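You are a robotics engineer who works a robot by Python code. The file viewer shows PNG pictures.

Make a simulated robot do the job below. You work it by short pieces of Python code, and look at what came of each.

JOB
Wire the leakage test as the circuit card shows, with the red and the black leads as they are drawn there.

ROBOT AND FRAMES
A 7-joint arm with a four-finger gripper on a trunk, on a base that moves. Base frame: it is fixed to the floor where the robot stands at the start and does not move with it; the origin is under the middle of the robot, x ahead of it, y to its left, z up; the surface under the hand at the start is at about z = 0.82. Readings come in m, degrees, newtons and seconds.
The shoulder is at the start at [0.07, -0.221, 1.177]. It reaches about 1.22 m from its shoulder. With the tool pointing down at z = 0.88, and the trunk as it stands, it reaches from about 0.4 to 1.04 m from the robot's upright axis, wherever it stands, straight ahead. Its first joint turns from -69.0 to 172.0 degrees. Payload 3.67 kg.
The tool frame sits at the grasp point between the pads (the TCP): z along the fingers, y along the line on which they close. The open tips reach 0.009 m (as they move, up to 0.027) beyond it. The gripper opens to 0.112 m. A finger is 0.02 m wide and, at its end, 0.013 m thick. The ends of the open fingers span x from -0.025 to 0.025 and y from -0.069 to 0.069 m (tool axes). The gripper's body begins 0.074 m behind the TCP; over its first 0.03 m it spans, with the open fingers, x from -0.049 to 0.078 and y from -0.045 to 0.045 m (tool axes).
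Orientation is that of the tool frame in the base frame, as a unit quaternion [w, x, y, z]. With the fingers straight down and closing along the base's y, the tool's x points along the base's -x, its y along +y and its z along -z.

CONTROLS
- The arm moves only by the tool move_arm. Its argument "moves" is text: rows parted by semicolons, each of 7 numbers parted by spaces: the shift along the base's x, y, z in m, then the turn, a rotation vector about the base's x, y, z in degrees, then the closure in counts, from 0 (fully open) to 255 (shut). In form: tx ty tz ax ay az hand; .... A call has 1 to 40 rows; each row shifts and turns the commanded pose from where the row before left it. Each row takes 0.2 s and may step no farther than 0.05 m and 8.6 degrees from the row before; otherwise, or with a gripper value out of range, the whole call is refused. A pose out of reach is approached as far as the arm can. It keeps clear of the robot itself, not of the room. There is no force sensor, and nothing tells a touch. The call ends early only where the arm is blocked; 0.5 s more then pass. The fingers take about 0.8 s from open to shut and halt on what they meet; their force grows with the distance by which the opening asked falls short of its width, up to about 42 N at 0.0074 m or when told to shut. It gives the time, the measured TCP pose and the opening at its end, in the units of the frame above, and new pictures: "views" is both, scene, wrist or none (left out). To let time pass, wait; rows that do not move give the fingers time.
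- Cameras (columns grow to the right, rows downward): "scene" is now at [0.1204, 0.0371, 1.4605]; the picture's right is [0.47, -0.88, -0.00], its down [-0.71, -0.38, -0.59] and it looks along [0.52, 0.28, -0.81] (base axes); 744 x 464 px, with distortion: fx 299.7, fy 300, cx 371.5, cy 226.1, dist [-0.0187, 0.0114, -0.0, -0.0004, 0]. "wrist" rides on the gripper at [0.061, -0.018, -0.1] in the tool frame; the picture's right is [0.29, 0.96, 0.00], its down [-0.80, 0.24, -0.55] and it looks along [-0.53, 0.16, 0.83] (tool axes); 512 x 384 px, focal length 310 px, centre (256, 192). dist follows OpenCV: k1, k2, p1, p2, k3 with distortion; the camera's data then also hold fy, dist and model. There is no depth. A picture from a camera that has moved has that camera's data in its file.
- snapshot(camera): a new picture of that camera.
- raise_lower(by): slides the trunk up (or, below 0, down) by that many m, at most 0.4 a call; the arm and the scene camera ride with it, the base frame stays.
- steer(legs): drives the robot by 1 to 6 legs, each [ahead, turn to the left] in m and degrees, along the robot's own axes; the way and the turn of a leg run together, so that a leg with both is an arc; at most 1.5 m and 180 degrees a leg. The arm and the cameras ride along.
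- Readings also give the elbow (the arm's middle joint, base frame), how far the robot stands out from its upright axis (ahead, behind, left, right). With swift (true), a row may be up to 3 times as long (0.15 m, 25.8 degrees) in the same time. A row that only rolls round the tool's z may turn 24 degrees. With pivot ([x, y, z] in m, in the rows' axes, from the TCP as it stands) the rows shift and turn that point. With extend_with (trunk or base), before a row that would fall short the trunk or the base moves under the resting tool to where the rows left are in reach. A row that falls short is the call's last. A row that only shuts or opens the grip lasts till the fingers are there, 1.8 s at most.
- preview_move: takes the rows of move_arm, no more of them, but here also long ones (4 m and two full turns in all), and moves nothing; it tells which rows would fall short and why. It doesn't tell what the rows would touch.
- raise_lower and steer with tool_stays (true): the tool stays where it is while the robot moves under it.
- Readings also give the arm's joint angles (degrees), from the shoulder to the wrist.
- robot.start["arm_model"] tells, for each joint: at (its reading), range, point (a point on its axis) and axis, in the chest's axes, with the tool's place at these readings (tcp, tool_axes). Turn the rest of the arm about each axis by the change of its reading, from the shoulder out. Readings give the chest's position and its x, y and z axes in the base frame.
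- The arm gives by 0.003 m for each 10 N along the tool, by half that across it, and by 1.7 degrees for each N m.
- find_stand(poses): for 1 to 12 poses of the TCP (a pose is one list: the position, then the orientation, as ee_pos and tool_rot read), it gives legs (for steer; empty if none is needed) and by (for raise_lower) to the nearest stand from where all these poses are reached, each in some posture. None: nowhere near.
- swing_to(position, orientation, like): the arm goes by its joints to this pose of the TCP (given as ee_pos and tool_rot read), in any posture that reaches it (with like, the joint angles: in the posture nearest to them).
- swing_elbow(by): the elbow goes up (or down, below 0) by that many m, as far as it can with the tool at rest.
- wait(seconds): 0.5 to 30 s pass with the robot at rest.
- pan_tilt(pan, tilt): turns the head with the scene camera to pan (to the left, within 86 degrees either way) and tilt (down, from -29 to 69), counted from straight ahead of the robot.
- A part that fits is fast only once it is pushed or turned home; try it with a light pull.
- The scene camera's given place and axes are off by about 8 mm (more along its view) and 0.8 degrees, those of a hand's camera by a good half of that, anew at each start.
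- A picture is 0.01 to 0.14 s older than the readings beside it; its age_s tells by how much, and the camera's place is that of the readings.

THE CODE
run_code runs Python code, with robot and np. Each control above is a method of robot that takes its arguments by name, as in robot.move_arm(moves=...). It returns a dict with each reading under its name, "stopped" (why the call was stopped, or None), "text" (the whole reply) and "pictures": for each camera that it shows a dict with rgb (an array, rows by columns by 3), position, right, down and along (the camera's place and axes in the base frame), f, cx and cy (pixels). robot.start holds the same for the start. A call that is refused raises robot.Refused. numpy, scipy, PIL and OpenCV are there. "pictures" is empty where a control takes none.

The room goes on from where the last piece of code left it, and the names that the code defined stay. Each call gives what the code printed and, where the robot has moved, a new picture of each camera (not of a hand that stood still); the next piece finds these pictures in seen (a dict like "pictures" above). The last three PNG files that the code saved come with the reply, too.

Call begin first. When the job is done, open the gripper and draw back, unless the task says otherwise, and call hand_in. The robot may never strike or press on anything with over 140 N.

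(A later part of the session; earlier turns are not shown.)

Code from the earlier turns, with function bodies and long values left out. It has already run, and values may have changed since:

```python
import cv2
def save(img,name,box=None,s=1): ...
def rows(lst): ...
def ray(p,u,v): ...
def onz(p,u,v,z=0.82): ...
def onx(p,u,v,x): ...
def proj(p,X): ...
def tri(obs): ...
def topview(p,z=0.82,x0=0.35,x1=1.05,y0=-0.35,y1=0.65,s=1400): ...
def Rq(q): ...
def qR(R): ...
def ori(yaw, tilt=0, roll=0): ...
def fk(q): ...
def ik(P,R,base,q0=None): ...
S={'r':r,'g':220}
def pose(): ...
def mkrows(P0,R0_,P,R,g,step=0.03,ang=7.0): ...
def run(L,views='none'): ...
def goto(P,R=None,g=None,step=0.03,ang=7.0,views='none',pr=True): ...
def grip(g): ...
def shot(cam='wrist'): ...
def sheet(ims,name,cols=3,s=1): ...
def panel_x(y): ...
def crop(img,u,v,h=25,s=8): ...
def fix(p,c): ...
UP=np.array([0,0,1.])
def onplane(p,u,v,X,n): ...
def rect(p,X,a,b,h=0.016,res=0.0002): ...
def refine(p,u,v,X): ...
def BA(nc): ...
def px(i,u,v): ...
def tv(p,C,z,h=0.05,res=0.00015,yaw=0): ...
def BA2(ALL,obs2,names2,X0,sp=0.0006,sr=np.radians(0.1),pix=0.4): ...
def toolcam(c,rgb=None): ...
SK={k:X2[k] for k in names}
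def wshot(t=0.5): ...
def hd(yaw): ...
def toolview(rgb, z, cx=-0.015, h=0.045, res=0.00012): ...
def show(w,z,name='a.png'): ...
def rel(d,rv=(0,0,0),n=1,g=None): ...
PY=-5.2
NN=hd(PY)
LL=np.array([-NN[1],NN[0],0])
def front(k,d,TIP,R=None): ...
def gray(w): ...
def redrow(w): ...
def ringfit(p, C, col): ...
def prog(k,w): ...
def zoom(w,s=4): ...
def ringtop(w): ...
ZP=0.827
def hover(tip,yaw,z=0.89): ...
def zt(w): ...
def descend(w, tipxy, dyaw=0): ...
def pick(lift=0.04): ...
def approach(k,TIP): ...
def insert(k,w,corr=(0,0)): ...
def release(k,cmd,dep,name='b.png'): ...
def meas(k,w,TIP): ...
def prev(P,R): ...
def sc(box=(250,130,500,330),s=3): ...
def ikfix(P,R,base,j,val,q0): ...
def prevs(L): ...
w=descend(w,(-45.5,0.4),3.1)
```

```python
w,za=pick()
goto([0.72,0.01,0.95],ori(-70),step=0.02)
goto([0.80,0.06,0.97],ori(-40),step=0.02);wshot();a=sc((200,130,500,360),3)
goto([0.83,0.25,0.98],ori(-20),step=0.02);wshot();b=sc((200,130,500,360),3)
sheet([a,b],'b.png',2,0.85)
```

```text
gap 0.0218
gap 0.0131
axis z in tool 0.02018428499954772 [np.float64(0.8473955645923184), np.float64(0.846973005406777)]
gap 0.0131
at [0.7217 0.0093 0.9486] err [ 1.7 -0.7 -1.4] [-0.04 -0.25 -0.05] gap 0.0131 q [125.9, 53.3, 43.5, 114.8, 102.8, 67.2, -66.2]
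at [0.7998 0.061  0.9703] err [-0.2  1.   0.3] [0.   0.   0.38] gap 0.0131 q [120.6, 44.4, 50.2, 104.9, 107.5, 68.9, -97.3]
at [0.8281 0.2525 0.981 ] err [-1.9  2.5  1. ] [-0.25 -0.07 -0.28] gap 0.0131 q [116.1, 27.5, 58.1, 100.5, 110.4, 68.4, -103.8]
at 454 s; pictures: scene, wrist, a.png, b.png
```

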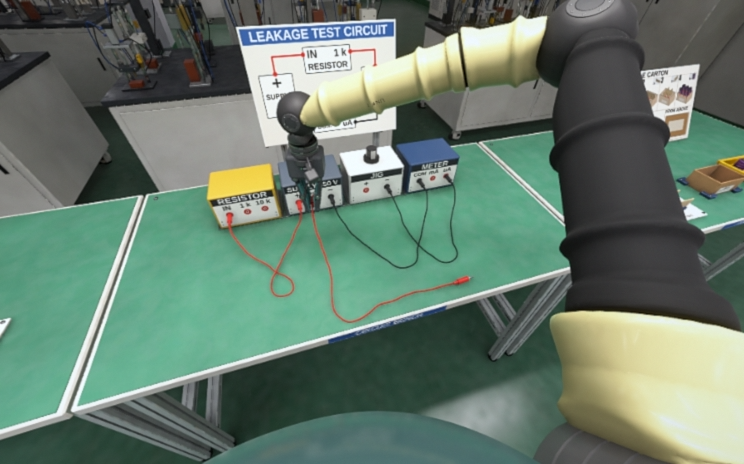

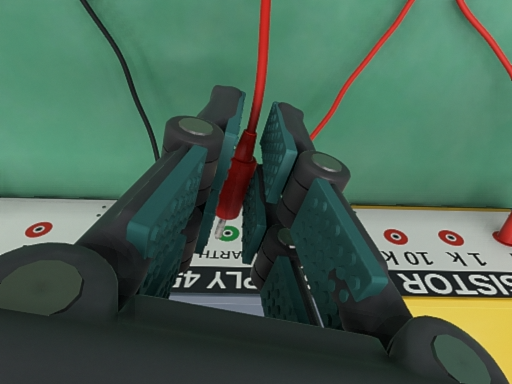

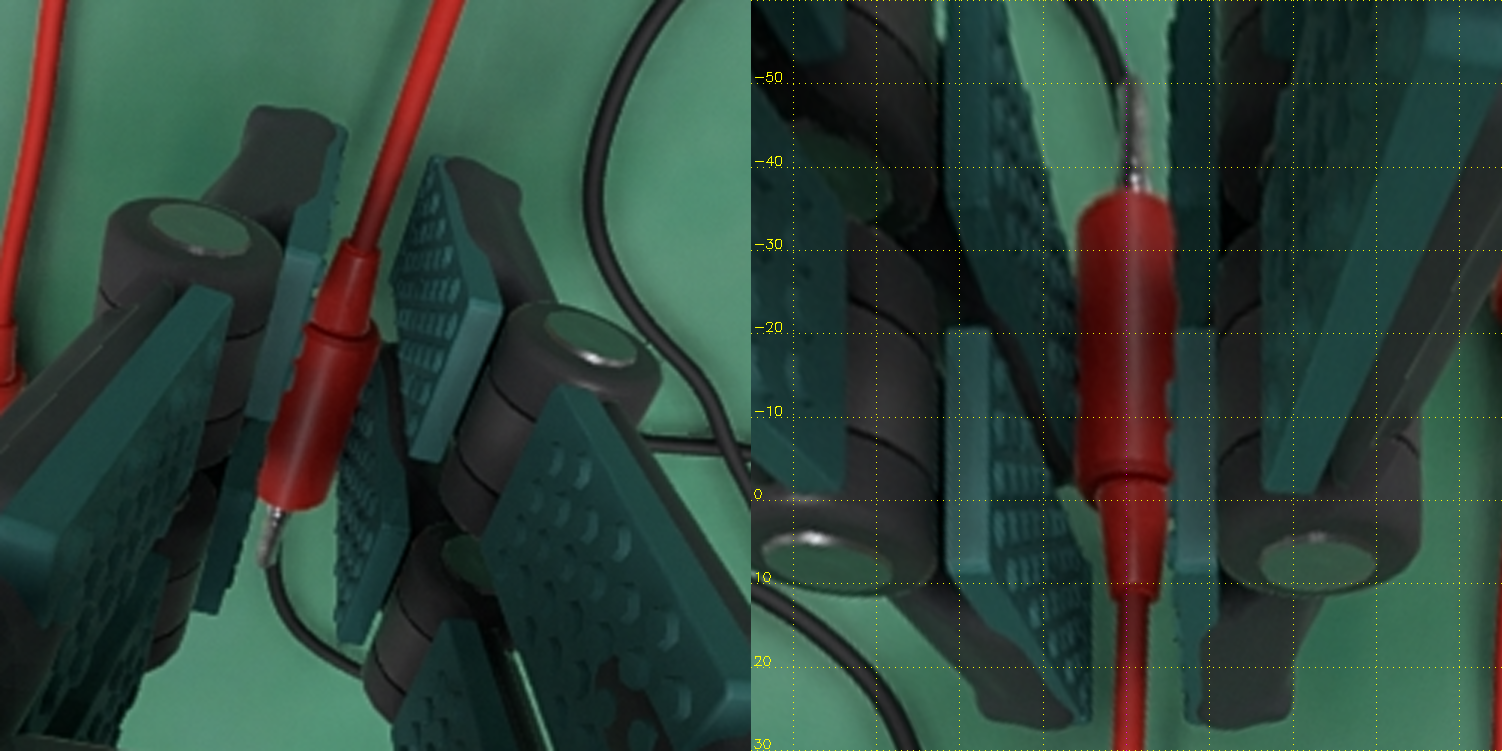

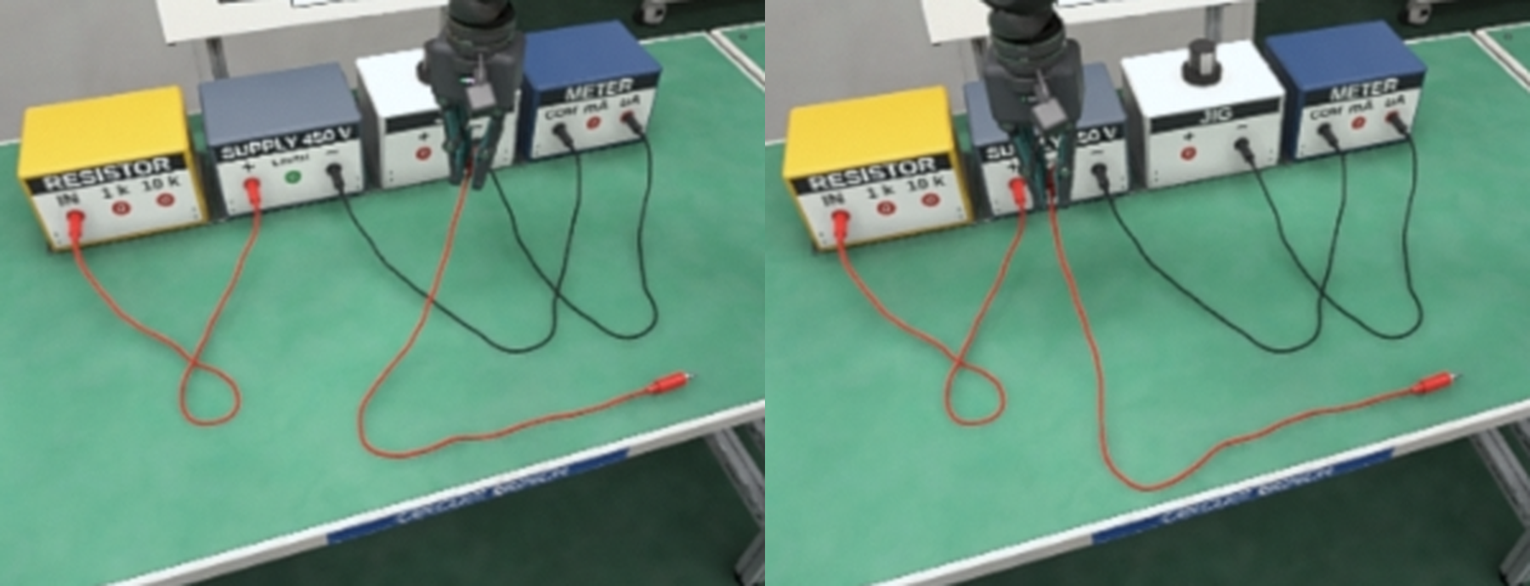

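```python
TIP=np.array([-0.0505,-0.0007,0.0202])
goto([0.86,0.42,0.98],ori(PY),step=0.02)
w=approach('1k',TIP)
```

```text
at [0.8606 0.4183 0.9816] err [ 0.6 -1.7  1.6] [0.01 0.11 0.27] gap 0.0131 q [111.0, 11.9, 64.6, 88.7, 112.4, 70.9, -113.3]
at [0.8803 0.4339 0.9338] err [-0.3  1.2 -1.2] [-0.12 -0.11 -0.19] gap 0.0131 q [107.3, 9.0, 63.3, 84.5, 110.5, 69.1, -113.5]
at [0.8932 0.4321 0.8944] err [-0.3  0.6 -0.6] [ 0.34 -0.02  0.27] gap 0.0131 q [104.3, 8.3, 62.4, 82.1, 109.0, 67.3, -115.3]
1k: ahead 23.1 left -0.6 up -0.8 | r 10.44 n 53 | ring-vs-map [ 0.   0.  -0.6] gap 0.0131
1k: ahead 8.7 left 0.9 up 0.4 | r 10.43 n 49 | ring-vs-map [-0.  -0.3 -0.3] gap 0.0131
1k: ahead 2.0 left 0.0 up 0.9 | r 10.43 n 42 | ring-vs-map [0.  0.  0.5] gap 0.0131
at 462 s; pictures: scene, wrist, a.png, b.png
```

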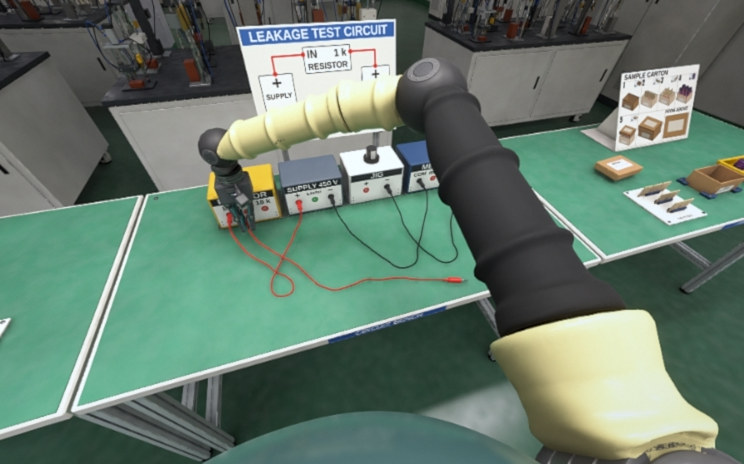

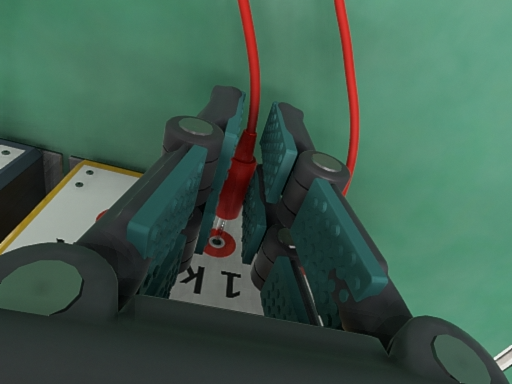

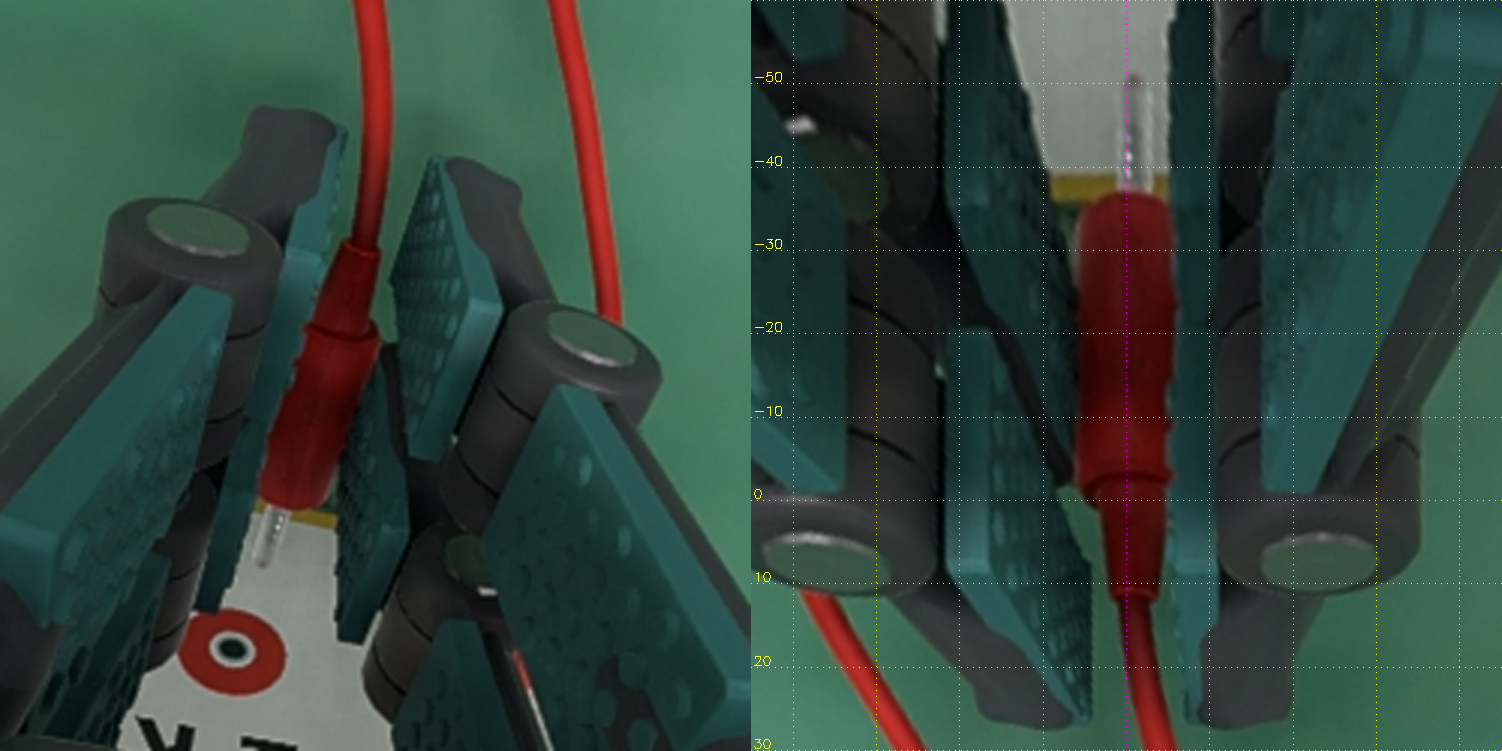

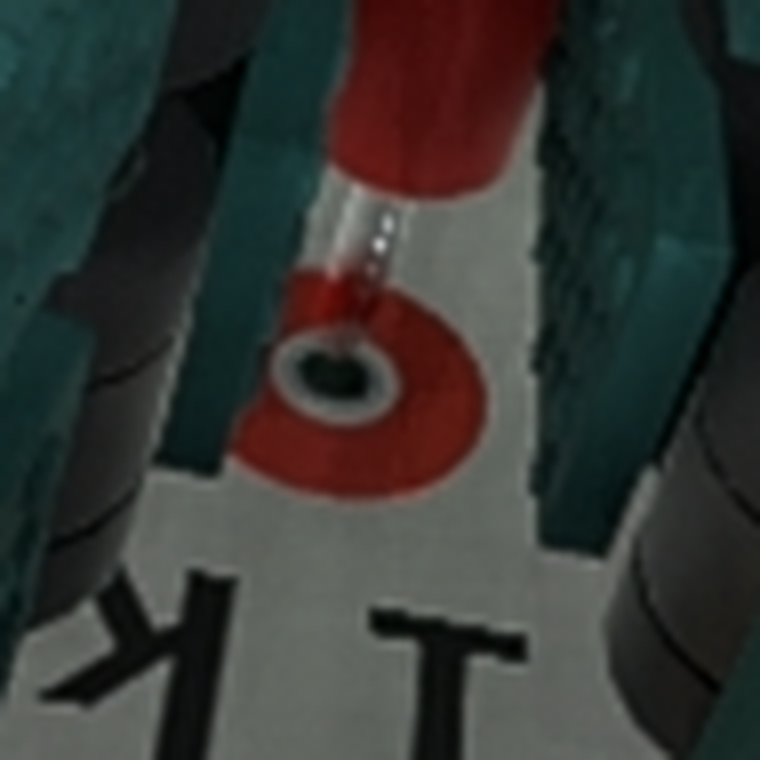

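```python
w,cmd,dep=insert('1k',w,(0.0,0.5))
```

```text
by readings: depth -2.0 left -0.0 up 0.4 gap 0.0131
  by readings: depth -0.1 left -0.9 up 0.8 gap 0.0131
  by readings: depth 3.2 left 0.9 up -0.2 gap 0.0131
  by readings: depth 6.0 left -0.3 up -0.5 gap 0.0131
  by readings: depth 9.6 left -0.2 up 0.3 gap 0.0131
  by readings: depth 12.6 left -0.5 up -0.8 gap 0.0131
  by readings: depth 13.4 left -1.0 up 0.6 gap 0.0131
  by readings: depth 18.0 left -1.1 up 0.2 gap 0.0131
  by readings: depth 18.1 left -0.7 up 0.4 gap 0.0131
  by readings: depth 18.2 left -0.7 up 0.4 gap 0.0131
cmd 0.026016942281425502 dep 0.0181611371128629 [-41.1] [-0.004, 0.041, 0.999, 0.002]
at 471 s; pictures: scene, wrist, a.png
```

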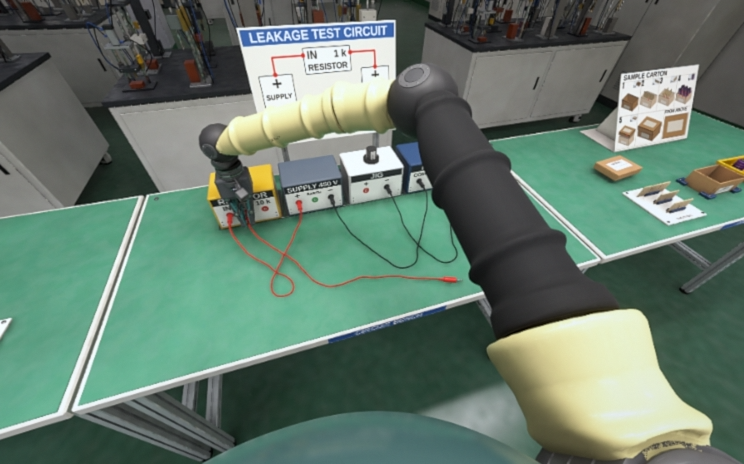

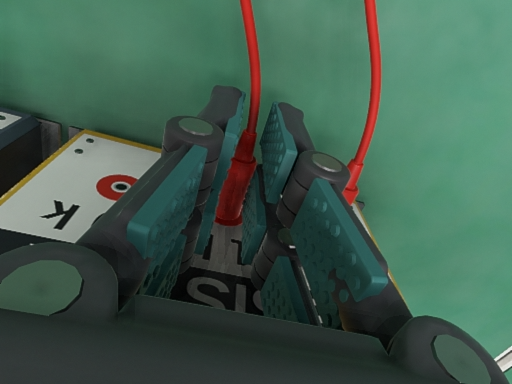

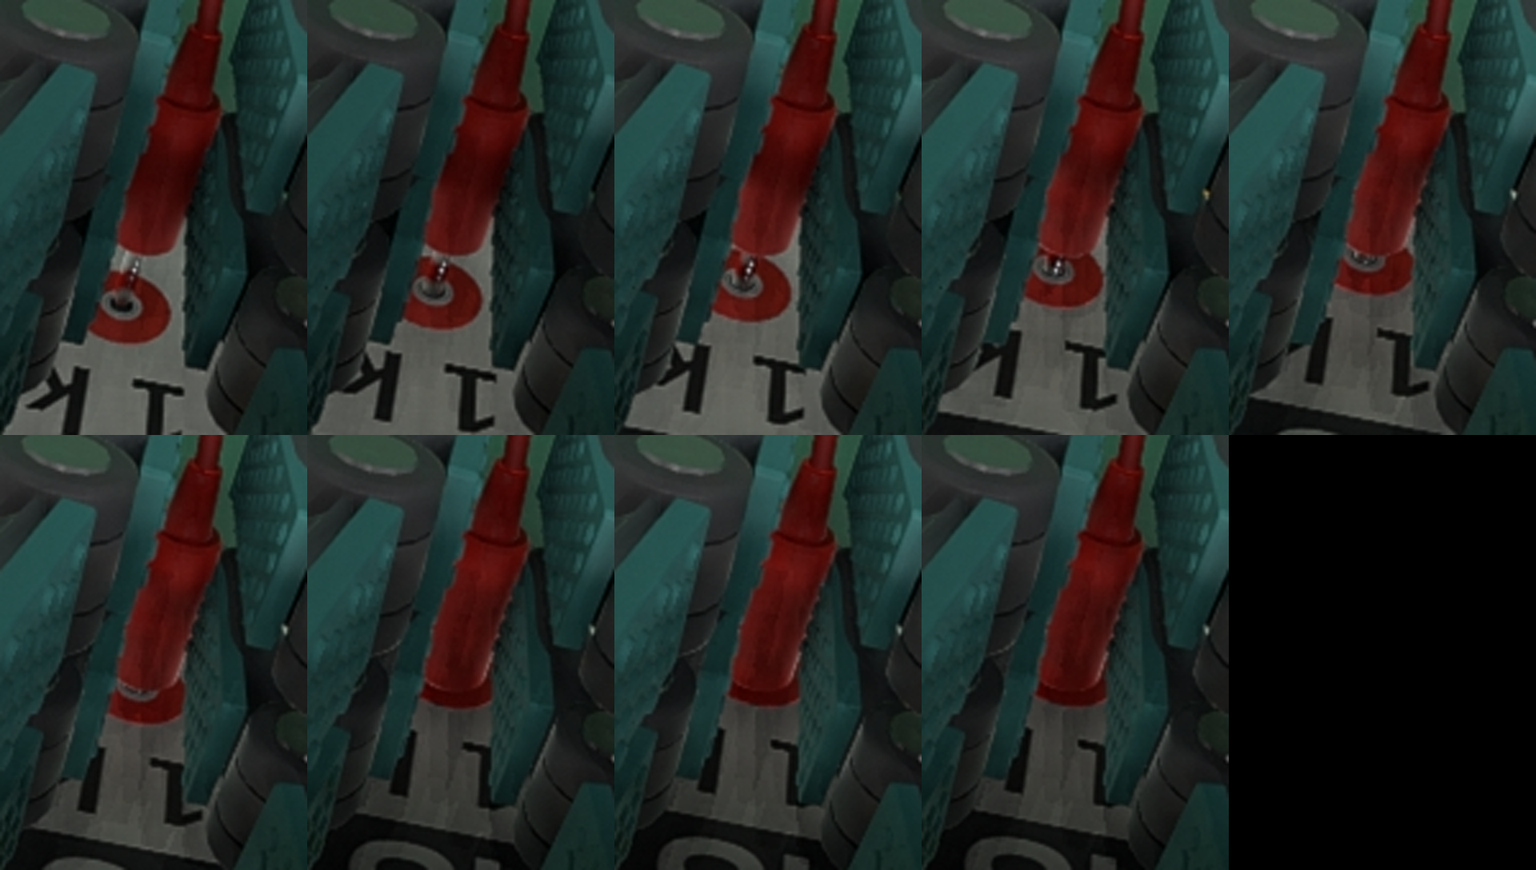

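```python
release('1k',cmd,dep)
p=shot('scene');a_=onz(p,462,281,ZP);b_=onz(p,441,279,ZP);yw=np.degrees(np.arctan2(*(a_-b_)[1::-1]));print(a_,b_,yw)
goto([0.72,0.18,0.99],ori(-60),g=165)
goto([0.57,-0.01,0.95],ori(yw))
w,zz=hover((a_[0],a_[1]-0.02),yw)
```

```text
by readings: depth 18.0 left -0.4 up 0.5 gap 0.0131
pull [-41.2] [0.003, 0.043, 0.999, 0.003]
  by readings: depth 18.5 left -1.2 up 0.3 gap 0.0131
gap 0.0305
[ 0.55572111 -0.03053933  0.827     ] [0.58116985 0.01676271 0.827     ] -118.28047709567073
at [0.7222 0.1806 0.9895] err [ 2.2  0.6 -0.5] [-0.2   0.11  0.16] gap 0.0394 q [126.0, 37.6, 49.8, 117.2, 109.4, 64.4, -61.6]
at [ 0.5697 -0.0119  0.9498] err [-0.3 -1.9 -0.2] [ 0.24 -0.39  0.29] gap 0.0394 q [144.2, 66.0, 27.1, 133.5, 96.8, 68.6, -13.7]
at [ 0.5784 -0.0055  0.8903] err [-1.   1.   0.3] [-0.12  0.2  -0.13] gap 0.0394 q [136.1, 62.1, 26.4, 131.9, 91.8, 61.8, -10.3]
plane z 0.06313355962979528
at 485 s; pictures: scene, wrist, b.png, a.png
```

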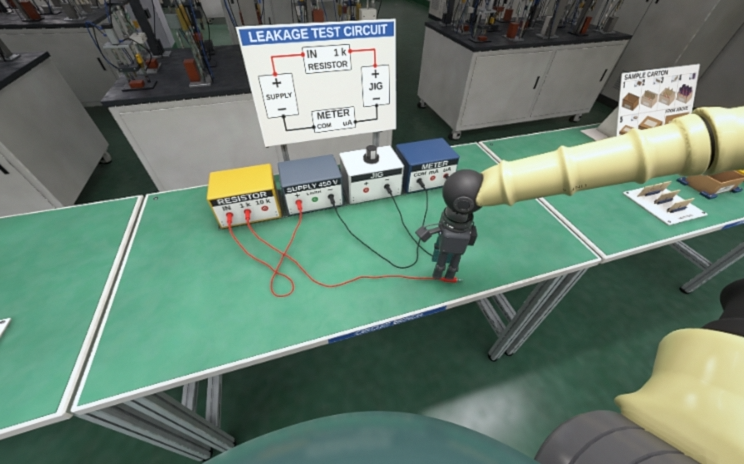

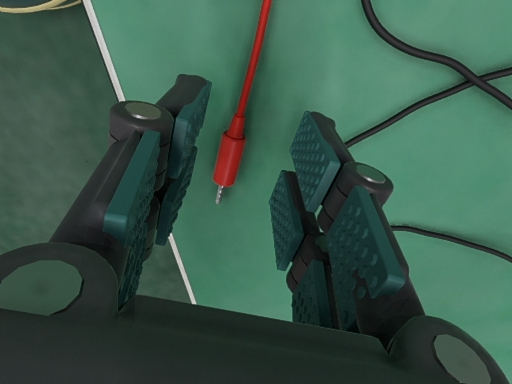

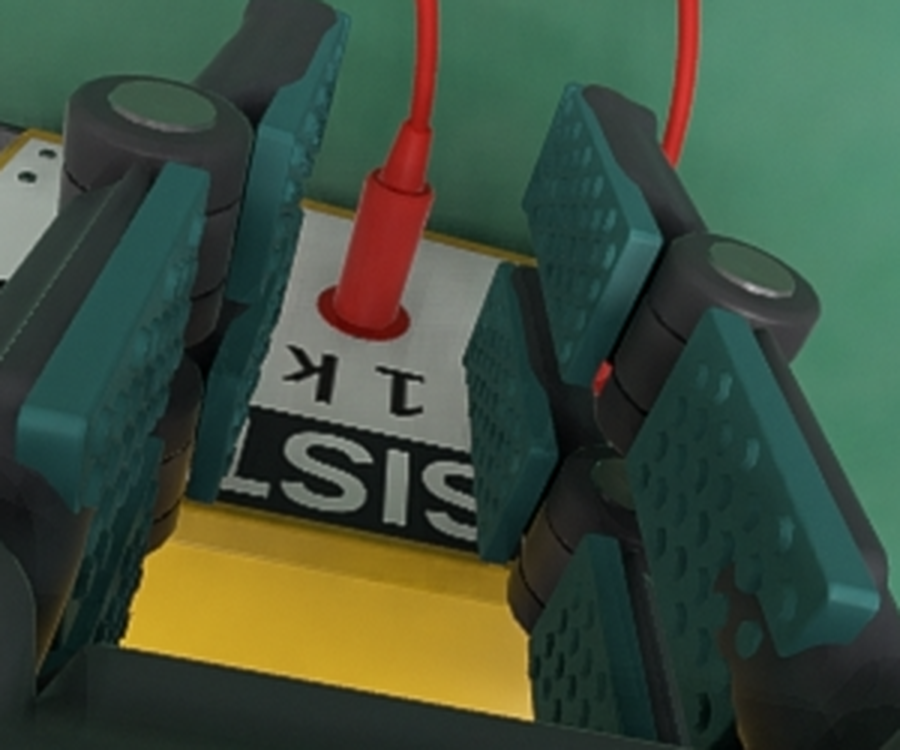

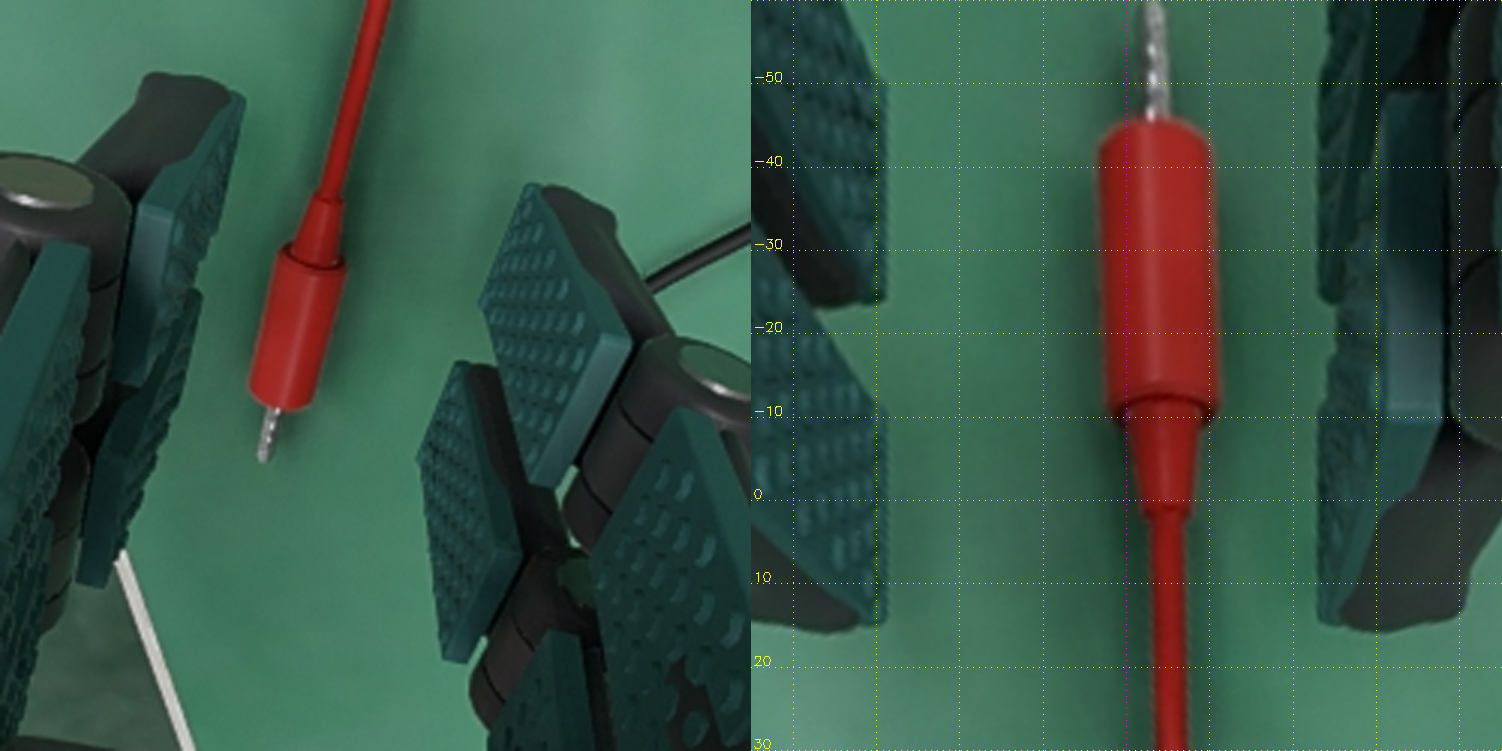

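```python
grip(180)
w=descend(w,(-60.7,-3.3),1.5)
```

```text
gap 0.0321
z 0.8477132977227314
at 489 s; pictures: scene, wrist, a.png
```

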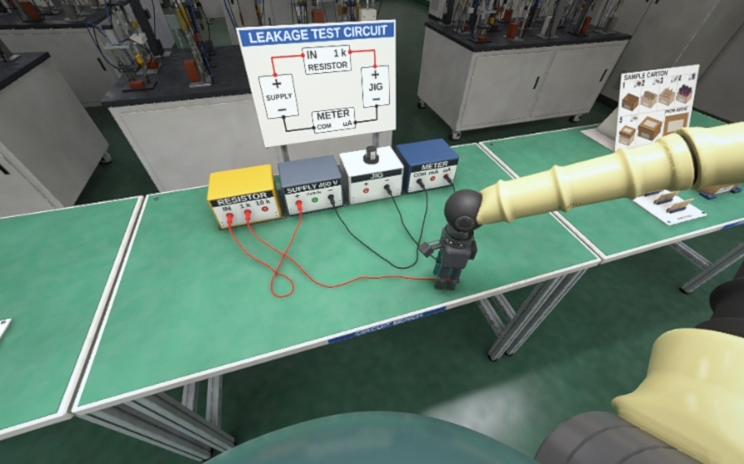

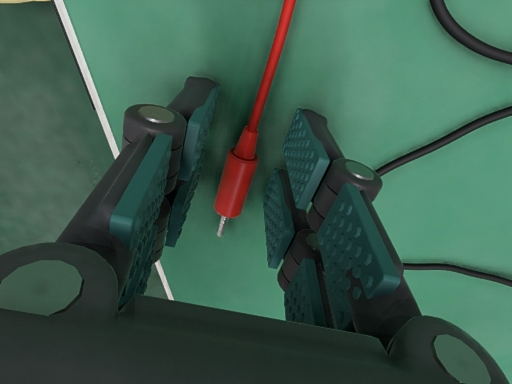

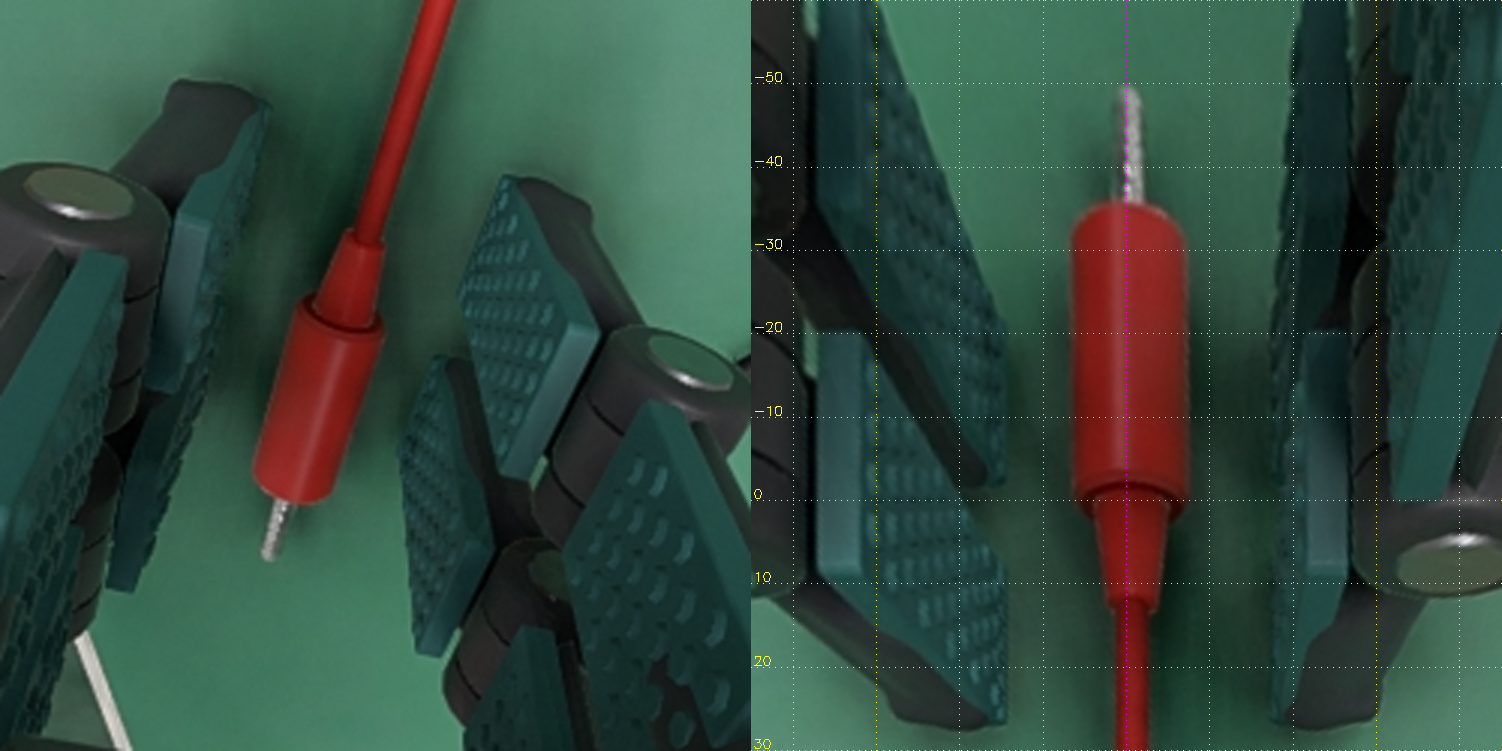

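```python
rel([0,0,-0.0003])
w,za=pick()
assert S['r']['finger_gap']>0.011
TIP=np.array([-0.0493,-0.0007,za])
goto([0.63,0.03,0.97],ori(-100),step=0.02)
goto([0.76,0.05,0.99],ori(-45),step=0.02)
w=approach('J+',TIP)
```

```text
gap 0.0216
gap 0.0131
axis z in tool 0.020600096405944734 [np.float64(0.8479312006184563), np.float64(0.8472689921934331)]
gap 0.0131
at [0.6285 0.0295 0.9693] err [-1.5 -0.5 -0.7] [-0.09 -0.07  0.18] gap 0.0131 q [137.5, 56.2, 34.7, 127.8, 102.3, 65.6, -30.1]
at [0.7594 0.0511 0.9908] err [-0.6  1.1  0.8] [-0.07 -0.47 -0.28] gap 0.0131 q [126.9, 46.7, 45.7, 110.6, 108.3, 67.8, -90.7]
at [0.8492 0.0697 0.9358] err [-0.1  0.7  0.1] [-0.34  0.02 -0.07] gap 0.0131 q [115.3, 39.7, 51.2, 97.2, 107.6, 67.2, -134.1]
at [0.8628 0.0678 0.8928] err [ 0.5 -0.1 -2.9] [ 0.23 -0.01  0.16] gap 0.0131 q [111.7, 38.6, 50.9, 94.6, 106.6, 64.5, -135.3]
J+: ahead 21.4 left -0.3 up 2.1 | r 10.37 n 53 | ring-vs-map [ 0.   0.2 -0.1] gap 0.0131
J+: ahead 8.2 left -0.1 up -0.0 | r 10.40 n 45 | ring-vs-map [-0.1 -0.9  0.3] gap 0.0131
J+: ahead 4.3 left 0.0 up -0.9 | r 10.50 n 40 | ring-vs-map [ 0.   0.  -0.9] gap 0.0131
at 503 s; pictures: scene, wrist, a.png, b.png
```

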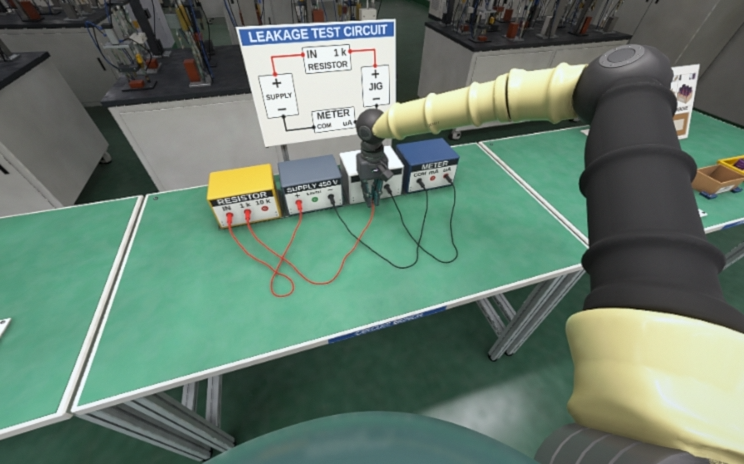

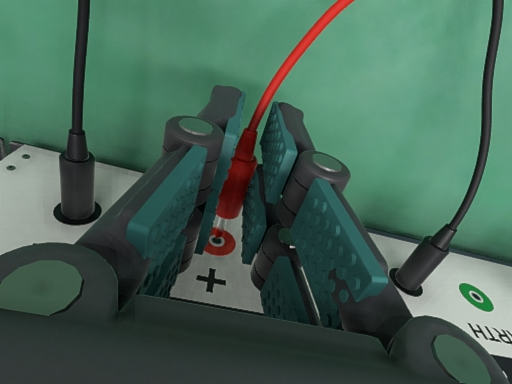

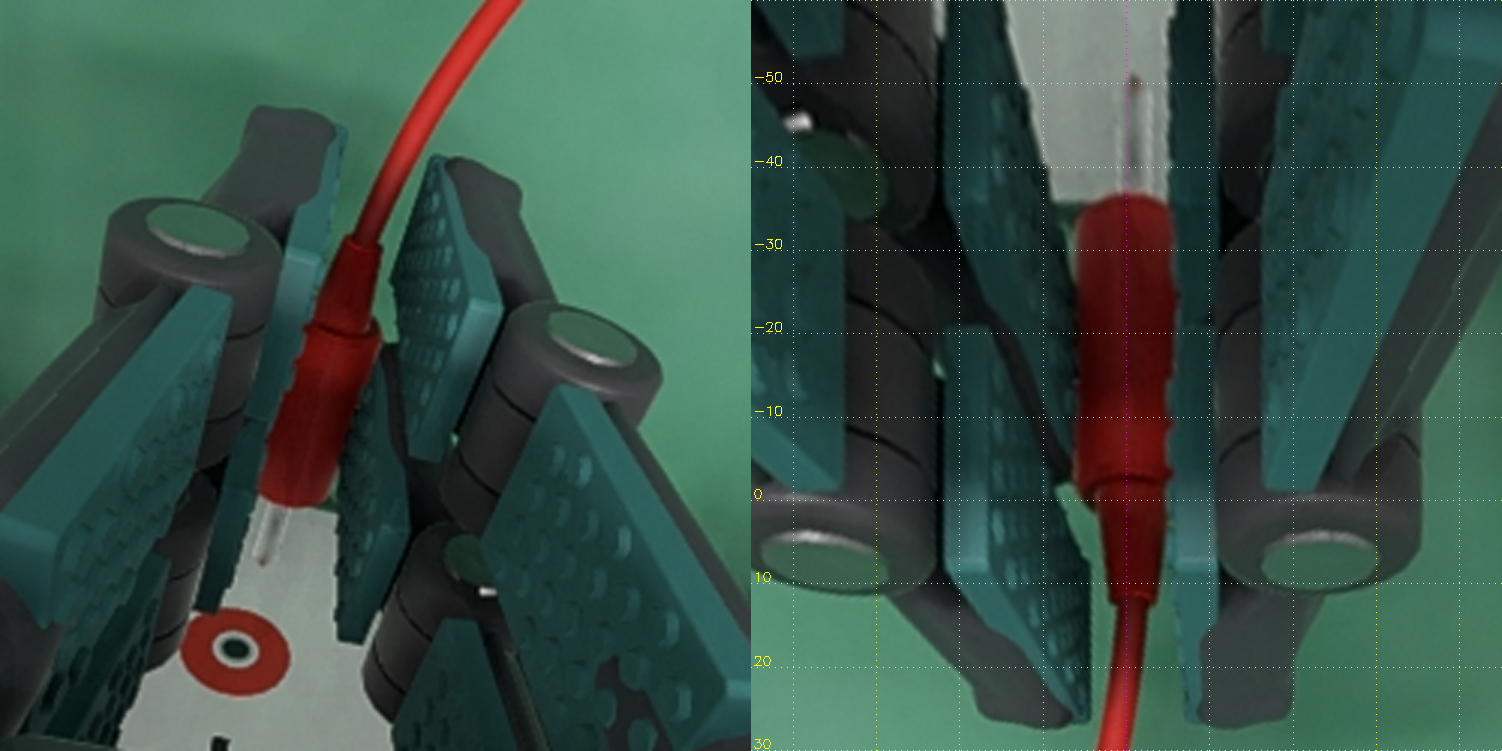

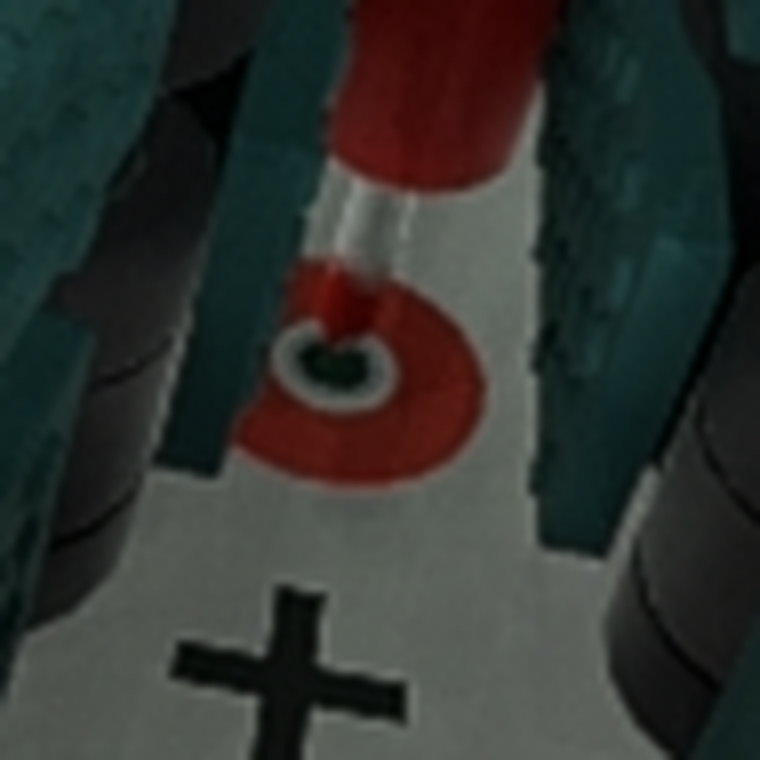

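```python
TIP[0]=-0.0503
w,cmd,dep=insert('J+',w,(0.1,-0.2))
```

```text
by readings: depth -3.3 left -0.0 up -0.0 gap 0.0131
  by readings: depth 0.6 left 1.0 up -0.1 gap 0.0131
  by readings: depth 2.7 left 1.3 up -0.1 gap 0.0131
  by readings: depth 5.2 left -0.0 up 0.5 gap 0.0131
  by readings: depth 8.7 left -0.9 up 0.6 gap 0.0131
  by readings: depth 13.0 left -0.1 up 0.4 gap 0.0131
  by readings: depth 13.5 left -1.2 up 0.8 gap 0.0131
  by readings: depth 17.2 left -1.2 up 0.5 gap 0.0131
  by readings: depth 19.4 left -0.8 up 0.7 gap 0.0131
  by readings: depth 18.4 left -0.7 up 0.3 gap 0.0131
cmd 0.02467315608220233 dep 0.018439561550033703 [-40.3 -58.8] [-0.008, 0.042, 0.999, 0.003]
at 513 s; pictures: scene, wrist, a.png
```

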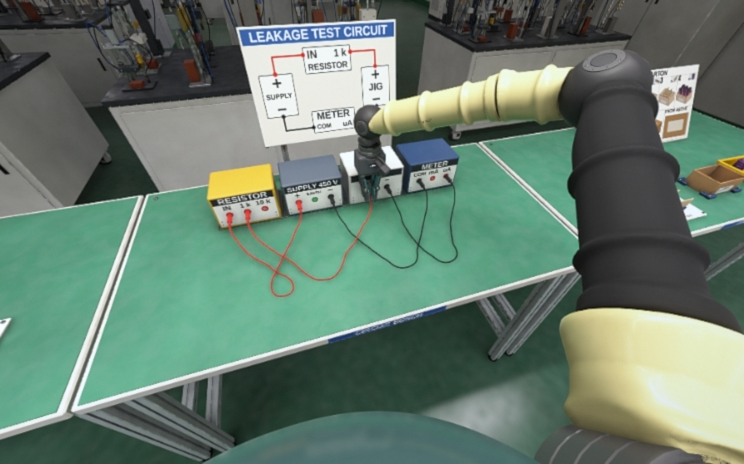

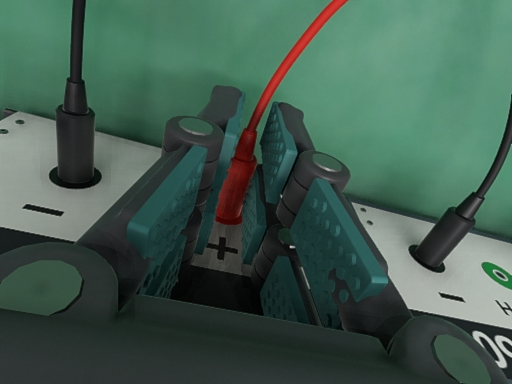

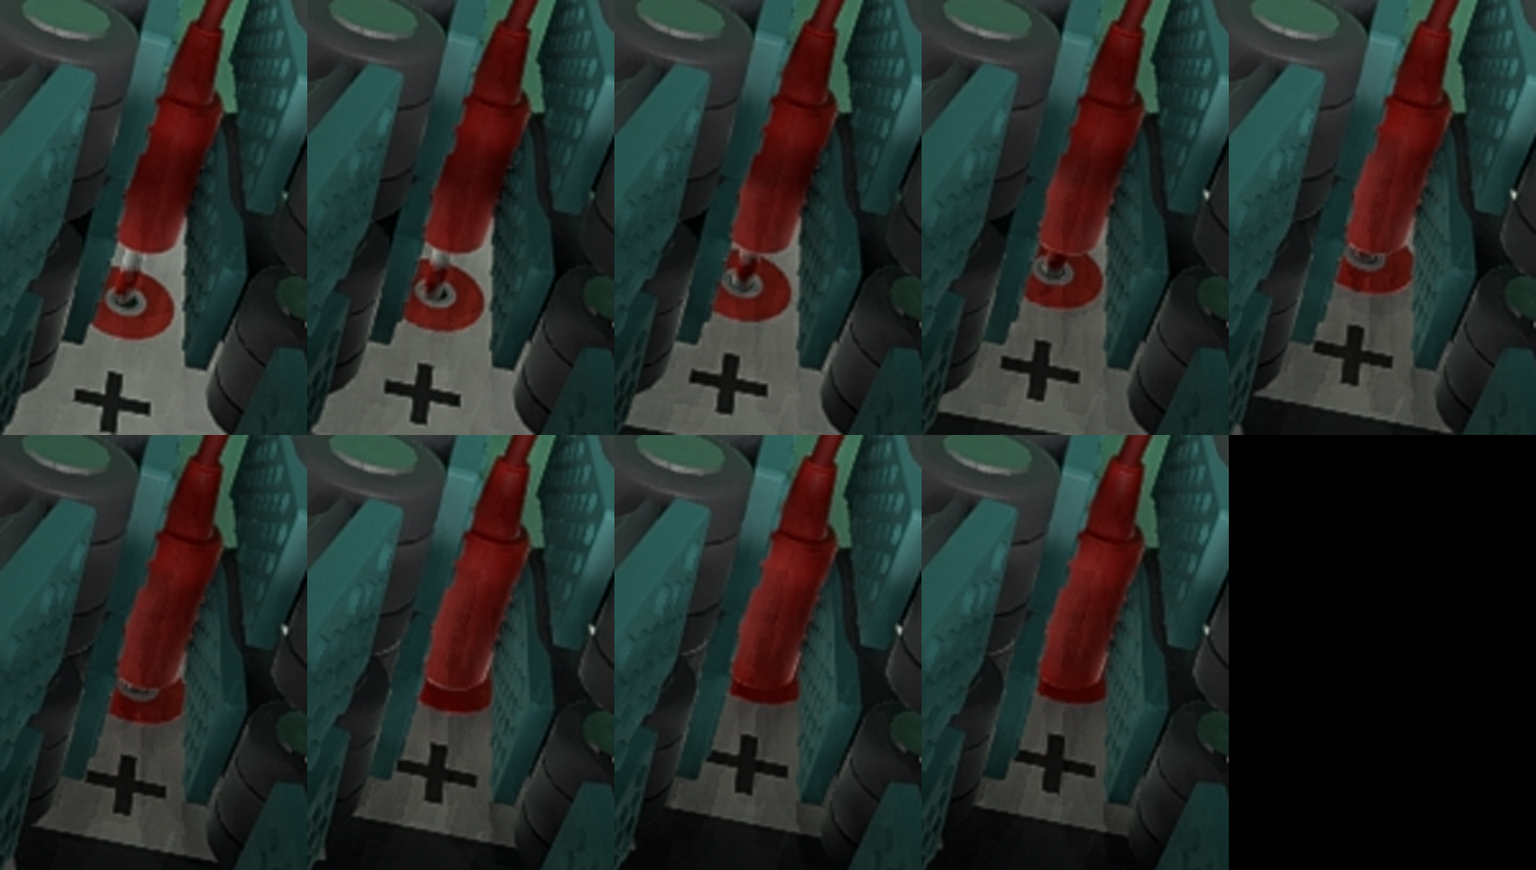

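```python
release('J+',cmd,dep)
grip(0)
F=[]
for ks in (('uA','COM'),('J-','J+'),('S-','S+'),('1k','IN')):
    C=(SK[ks[0]]+SK[ks[1]])/2
    goto(C-NN*0.055+UP*0.075+LL*0.005,ori(PY));w=wshot();F.append(cv2.resize(w['rgb'][70:300,70:400][::-1,::-1],None,fx=2.3,fy=2.3,interpolation=cv2.INTER_CUBIC))
sheet(F,'a.png',2)
goto([0.80,0.40,1.02],ori(PY))
goto([0.68,0.0,1.15],ori(-20))
goto([0.60,-0.15,1.17],ori(-30))
r=robot.pan_tilt(pan=-8,tilt=33);p=r['pictures']['scene']
save(p['rgb'],'c.png',(200,70,550,400),3.5)
```

```text
by readings: depth 18.5 left -0.8 up 0.8 gap 0.0131
pull [-40.4 -53.9 -59.5] [-0.002, 0.039, 0.999, 0.005]
  by readings: depth 18.6 left -0.5 up 0.6 gap 0.0131
gap 0.0306
gap 0.1119
at [ 0.8586 -0.1603  0.9512] err [0.2 3.3 0.6] [0.12 0.22 0.04] gap 0.1119 q [115.6, 52.4, 50.1, 84.7, 107.9, 73.3, -157.3]
at [0.8768 0.0375 0.9499] err [ 1.   1.7 -0.3] [0.01 0.23 0.04] gap 0.1119 q [114.8, 40.2, 52.1, 91.8, 109.5, 69.4, -139.7]
at [0.8931 0.2363 0.9473] err [-0.5  1.1 -2.4] [-0.12 -0.22  0.16] gap 0.1119 q [112.1, 24.5, 56.6, 90.4, 111.2, 67.6, -125.6]
at [0.9134 0.4611 0.9518] err [-0.1  1.9  2. ] [ 0.34 -0.13  0.04] gap 0.1119 q [108.4, 4.1, 61.7, 76.6, 115.6, 69.6, -118.2]
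at [0.799  0.3992 1.0203] err [-1.  -0.8  0.3] [ 0.01  0.23 -0.53] gap 0.1119 q [118.7, 15.2, 61.8, 98.9, 116.5, 68.3, -109.4]
at [ 0.6802 -0.0009  1.1503] err [ 0.2 -0.9  0.3] [-0.04 -0.23  0.42] gap 0.1119 q [139.6, 58.7, 52.2, 115.3, 113.9, 86.3, -119.5]
at [ 0.6015 -0.1505  1.1703] err [ 1.5 -0.5  0.3] [ 0.28  0.16 -0.02] gap 0.1119 q [150.0, 76.9, 48.5, 115.2, 108.5, 100.9, -121.1]
at 540 s; pictures: scene, wrist, b.png, a.png, c.png
```

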